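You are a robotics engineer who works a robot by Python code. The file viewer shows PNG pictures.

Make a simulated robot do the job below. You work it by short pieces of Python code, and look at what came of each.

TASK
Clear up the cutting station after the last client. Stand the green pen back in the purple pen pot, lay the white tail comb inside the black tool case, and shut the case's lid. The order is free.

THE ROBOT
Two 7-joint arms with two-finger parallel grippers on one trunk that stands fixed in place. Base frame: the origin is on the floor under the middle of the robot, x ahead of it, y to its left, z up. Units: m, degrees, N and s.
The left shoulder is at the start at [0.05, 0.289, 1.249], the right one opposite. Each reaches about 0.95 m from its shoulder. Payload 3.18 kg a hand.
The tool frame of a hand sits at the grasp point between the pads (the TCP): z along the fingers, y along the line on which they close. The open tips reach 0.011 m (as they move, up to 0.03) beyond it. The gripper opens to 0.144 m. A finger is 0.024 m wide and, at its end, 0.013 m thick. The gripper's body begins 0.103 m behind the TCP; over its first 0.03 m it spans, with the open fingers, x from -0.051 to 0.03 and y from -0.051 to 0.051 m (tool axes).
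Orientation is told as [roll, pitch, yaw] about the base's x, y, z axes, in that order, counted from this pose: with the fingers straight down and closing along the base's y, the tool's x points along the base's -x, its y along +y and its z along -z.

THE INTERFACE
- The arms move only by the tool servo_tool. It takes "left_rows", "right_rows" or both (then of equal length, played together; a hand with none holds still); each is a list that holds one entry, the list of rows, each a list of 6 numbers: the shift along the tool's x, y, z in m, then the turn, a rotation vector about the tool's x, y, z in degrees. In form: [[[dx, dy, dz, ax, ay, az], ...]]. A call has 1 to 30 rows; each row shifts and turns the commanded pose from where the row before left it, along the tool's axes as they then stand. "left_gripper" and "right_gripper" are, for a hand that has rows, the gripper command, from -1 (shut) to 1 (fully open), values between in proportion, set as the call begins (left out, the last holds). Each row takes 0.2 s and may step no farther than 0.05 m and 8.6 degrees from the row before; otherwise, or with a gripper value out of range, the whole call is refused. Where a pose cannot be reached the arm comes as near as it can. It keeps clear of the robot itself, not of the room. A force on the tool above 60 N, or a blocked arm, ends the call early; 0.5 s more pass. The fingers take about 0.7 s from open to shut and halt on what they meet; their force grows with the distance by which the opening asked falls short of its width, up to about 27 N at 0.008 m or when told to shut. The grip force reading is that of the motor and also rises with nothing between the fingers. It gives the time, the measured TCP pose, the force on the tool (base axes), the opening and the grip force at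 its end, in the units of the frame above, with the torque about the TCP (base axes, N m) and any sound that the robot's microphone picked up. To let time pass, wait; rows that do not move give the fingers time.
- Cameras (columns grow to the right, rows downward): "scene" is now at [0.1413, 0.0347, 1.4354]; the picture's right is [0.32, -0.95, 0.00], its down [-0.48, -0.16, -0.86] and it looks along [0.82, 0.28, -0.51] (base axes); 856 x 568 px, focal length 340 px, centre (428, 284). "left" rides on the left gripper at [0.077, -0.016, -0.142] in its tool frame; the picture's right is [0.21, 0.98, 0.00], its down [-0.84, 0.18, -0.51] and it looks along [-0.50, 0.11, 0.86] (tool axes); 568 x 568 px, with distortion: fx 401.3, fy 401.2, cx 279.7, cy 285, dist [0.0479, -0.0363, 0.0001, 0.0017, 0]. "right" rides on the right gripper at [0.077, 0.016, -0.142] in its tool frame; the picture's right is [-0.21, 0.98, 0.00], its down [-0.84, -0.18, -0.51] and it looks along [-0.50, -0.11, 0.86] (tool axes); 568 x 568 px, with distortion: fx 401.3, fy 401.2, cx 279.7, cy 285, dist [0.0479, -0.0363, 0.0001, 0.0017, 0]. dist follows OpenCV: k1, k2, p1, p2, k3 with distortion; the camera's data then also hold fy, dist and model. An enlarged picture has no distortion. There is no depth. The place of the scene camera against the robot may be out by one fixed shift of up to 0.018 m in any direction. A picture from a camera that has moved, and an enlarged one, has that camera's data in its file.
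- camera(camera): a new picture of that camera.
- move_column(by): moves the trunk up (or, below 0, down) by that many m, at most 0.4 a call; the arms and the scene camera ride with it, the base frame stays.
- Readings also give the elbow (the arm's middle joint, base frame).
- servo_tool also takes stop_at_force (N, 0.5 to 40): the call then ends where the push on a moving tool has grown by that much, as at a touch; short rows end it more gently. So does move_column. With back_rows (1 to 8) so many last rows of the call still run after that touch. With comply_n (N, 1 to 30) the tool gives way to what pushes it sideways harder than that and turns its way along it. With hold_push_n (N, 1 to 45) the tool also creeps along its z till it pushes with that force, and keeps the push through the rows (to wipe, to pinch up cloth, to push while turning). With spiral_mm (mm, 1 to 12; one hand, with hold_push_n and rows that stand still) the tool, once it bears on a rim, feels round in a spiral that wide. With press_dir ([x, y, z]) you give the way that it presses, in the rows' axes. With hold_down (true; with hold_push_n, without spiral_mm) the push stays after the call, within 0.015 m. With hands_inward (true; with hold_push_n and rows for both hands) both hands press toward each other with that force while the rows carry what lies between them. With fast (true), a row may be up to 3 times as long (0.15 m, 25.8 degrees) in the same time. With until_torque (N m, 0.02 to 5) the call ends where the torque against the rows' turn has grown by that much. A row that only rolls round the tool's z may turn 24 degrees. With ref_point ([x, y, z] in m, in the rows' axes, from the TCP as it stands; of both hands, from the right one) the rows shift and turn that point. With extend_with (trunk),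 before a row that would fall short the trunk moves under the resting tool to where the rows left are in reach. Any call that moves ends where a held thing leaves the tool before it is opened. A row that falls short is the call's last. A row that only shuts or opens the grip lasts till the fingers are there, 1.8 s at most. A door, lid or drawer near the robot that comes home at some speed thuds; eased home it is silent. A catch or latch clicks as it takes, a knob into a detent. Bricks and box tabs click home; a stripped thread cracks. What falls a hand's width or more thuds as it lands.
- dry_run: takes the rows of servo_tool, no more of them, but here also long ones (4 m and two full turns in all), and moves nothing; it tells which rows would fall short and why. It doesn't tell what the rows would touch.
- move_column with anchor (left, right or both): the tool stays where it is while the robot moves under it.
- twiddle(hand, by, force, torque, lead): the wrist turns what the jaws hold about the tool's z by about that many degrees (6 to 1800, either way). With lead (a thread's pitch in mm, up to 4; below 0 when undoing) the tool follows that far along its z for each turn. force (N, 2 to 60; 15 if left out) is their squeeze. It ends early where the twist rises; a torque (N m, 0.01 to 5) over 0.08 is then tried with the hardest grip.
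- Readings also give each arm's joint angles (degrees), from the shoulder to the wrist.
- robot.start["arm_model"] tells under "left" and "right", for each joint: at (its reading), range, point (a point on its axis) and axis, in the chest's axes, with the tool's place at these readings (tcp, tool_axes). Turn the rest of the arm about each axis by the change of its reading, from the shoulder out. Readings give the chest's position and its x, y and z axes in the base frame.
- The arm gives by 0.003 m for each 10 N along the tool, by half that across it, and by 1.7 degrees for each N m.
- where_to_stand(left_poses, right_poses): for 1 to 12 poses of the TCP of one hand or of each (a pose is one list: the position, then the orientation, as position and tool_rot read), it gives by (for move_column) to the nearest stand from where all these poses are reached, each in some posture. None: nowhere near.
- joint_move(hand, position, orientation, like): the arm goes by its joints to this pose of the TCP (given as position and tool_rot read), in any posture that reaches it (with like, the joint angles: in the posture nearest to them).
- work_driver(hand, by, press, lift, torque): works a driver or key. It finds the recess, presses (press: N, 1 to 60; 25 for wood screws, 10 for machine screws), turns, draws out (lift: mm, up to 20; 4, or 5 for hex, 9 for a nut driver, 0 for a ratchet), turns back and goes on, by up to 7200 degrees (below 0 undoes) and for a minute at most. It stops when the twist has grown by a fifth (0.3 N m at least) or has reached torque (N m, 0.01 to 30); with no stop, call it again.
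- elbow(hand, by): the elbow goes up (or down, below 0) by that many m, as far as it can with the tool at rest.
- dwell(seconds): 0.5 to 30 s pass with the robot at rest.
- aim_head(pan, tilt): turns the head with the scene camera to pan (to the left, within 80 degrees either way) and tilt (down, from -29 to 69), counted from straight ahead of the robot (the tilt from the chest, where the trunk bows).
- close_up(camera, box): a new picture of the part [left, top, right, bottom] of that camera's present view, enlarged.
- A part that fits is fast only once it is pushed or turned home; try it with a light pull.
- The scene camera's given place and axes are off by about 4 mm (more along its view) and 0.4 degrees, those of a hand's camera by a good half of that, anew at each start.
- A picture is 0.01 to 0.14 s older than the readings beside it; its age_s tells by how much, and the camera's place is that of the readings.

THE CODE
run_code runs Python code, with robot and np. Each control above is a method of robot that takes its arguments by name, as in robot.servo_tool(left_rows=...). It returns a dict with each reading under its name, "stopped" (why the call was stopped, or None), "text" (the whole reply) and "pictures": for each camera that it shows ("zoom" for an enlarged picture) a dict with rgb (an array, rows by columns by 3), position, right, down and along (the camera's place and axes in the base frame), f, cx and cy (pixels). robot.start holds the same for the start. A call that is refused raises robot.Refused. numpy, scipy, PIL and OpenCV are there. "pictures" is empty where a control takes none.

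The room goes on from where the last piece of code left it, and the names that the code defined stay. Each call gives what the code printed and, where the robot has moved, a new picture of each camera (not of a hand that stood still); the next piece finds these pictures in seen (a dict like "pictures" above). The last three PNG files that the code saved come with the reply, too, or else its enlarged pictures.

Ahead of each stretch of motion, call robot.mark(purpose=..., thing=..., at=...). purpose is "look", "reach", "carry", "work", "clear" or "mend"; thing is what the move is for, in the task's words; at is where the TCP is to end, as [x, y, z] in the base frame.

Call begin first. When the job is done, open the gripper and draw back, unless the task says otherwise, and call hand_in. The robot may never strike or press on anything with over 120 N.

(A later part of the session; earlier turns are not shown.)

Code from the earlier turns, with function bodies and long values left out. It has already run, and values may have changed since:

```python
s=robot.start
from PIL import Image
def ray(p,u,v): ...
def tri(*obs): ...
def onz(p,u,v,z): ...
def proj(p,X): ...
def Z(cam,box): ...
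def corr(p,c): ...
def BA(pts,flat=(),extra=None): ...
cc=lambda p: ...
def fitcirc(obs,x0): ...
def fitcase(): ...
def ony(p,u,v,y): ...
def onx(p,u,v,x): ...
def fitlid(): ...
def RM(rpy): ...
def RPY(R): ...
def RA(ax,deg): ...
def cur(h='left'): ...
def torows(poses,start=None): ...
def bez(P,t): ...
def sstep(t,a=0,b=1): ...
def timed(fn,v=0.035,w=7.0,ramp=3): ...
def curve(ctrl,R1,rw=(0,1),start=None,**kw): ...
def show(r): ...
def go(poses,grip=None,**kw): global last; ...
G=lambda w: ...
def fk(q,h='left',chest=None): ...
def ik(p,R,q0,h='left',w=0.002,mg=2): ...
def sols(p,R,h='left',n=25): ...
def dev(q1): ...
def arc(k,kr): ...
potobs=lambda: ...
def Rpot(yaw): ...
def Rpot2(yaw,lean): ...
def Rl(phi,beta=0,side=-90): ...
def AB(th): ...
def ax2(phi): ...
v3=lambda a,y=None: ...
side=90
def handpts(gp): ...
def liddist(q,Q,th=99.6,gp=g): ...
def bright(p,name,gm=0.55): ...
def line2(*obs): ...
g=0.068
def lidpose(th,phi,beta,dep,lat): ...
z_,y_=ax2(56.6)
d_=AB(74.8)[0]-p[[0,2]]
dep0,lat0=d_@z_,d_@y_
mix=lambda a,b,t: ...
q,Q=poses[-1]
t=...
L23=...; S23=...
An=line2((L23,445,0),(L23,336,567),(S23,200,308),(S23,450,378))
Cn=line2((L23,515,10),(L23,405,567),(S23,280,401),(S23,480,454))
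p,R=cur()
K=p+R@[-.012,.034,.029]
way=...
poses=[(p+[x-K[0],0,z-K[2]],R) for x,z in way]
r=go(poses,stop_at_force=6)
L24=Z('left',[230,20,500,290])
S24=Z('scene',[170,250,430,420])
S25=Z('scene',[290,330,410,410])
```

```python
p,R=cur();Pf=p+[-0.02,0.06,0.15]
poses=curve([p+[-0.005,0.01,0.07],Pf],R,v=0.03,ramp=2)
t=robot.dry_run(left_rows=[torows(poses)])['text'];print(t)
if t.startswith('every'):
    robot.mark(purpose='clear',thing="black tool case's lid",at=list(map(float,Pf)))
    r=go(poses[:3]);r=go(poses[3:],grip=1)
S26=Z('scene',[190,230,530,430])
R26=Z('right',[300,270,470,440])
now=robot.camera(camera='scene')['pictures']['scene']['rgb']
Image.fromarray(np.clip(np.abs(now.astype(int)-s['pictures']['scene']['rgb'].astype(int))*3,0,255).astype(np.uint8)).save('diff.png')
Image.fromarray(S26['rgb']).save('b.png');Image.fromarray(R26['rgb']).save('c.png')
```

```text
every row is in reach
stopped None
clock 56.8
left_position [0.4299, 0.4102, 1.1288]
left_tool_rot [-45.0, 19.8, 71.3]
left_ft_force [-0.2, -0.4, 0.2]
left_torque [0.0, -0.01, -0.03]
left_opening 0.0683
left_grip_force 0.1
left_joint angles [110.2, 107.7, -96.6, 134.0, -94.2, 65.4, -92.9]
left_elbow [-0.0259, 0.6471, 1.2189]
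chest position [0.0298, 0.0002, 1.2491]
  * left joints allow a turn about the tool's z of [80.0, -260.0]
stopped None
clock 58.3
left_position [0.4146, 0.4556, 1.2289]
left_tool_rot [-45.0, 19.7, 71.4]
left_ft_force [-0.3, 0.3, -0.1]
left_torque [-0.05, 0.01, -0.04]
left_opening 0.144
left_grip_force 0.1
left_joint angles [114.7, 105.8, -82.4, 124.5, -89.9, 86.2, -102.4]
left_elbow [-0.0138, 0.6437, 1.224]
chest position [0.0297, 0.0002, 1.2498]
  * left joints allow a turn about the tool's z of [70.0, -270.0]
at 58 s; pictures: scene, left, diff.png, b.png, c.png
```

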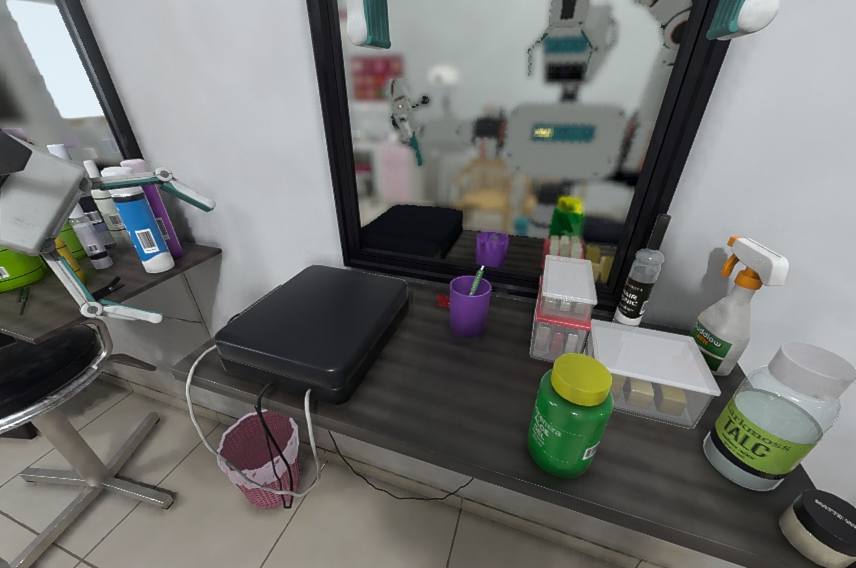

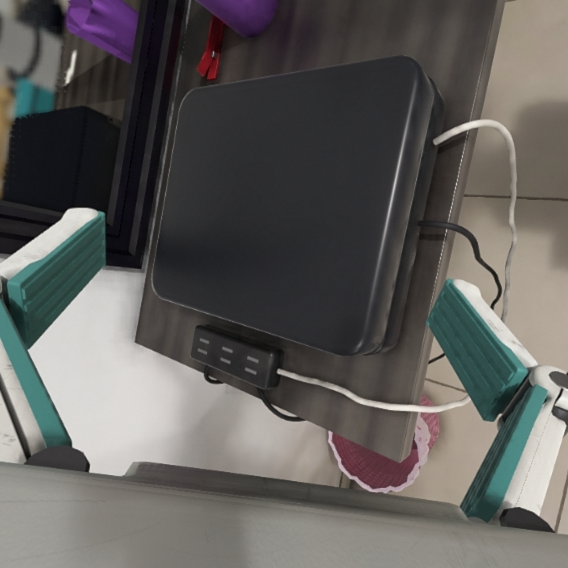

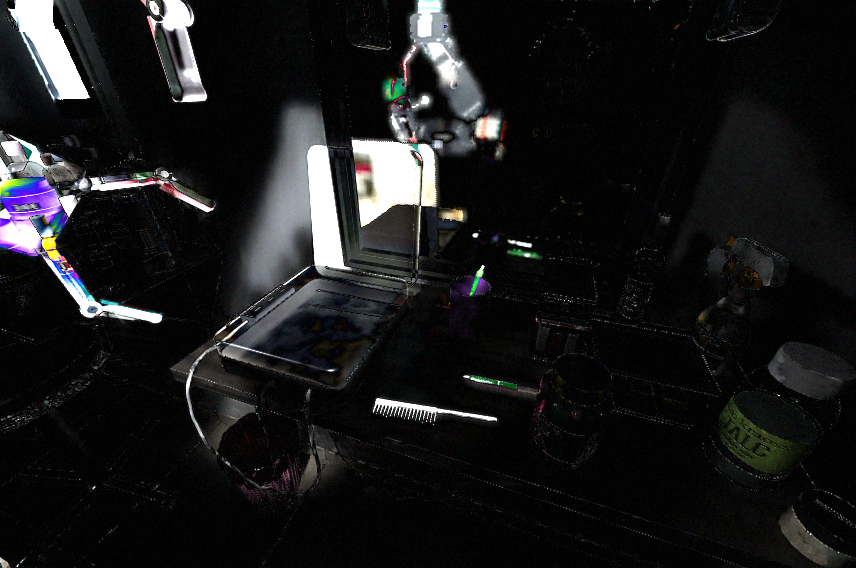

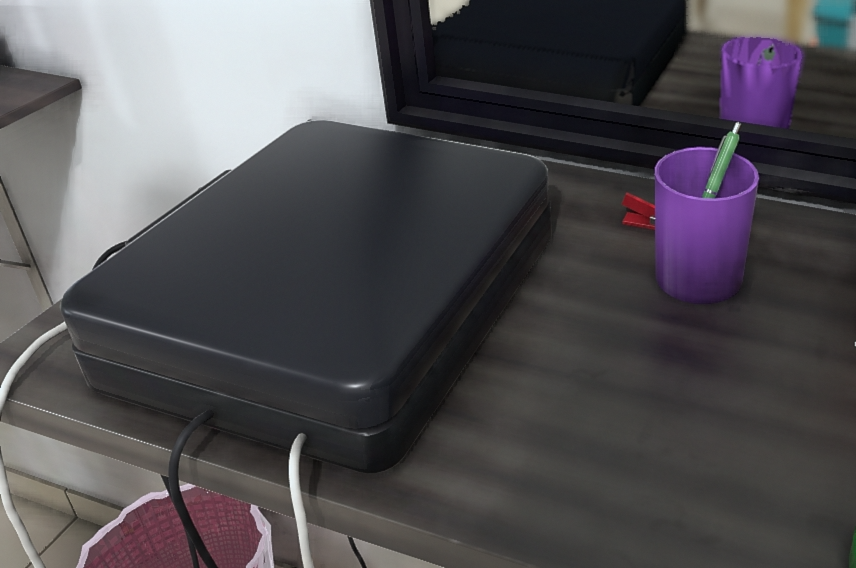

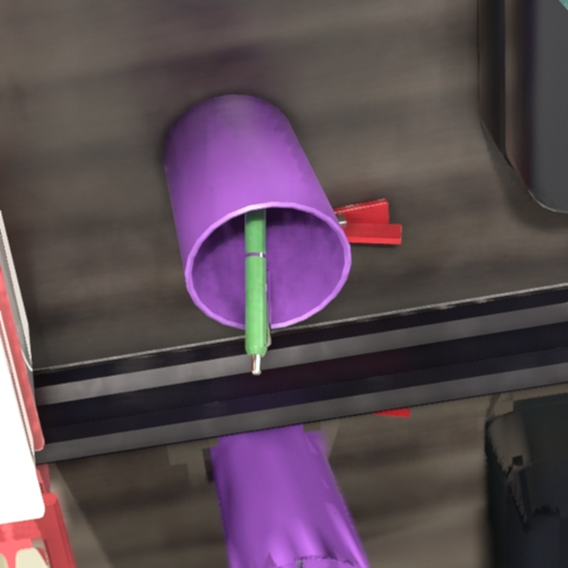

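Request:
hand_in()

```text
Handed in.
```

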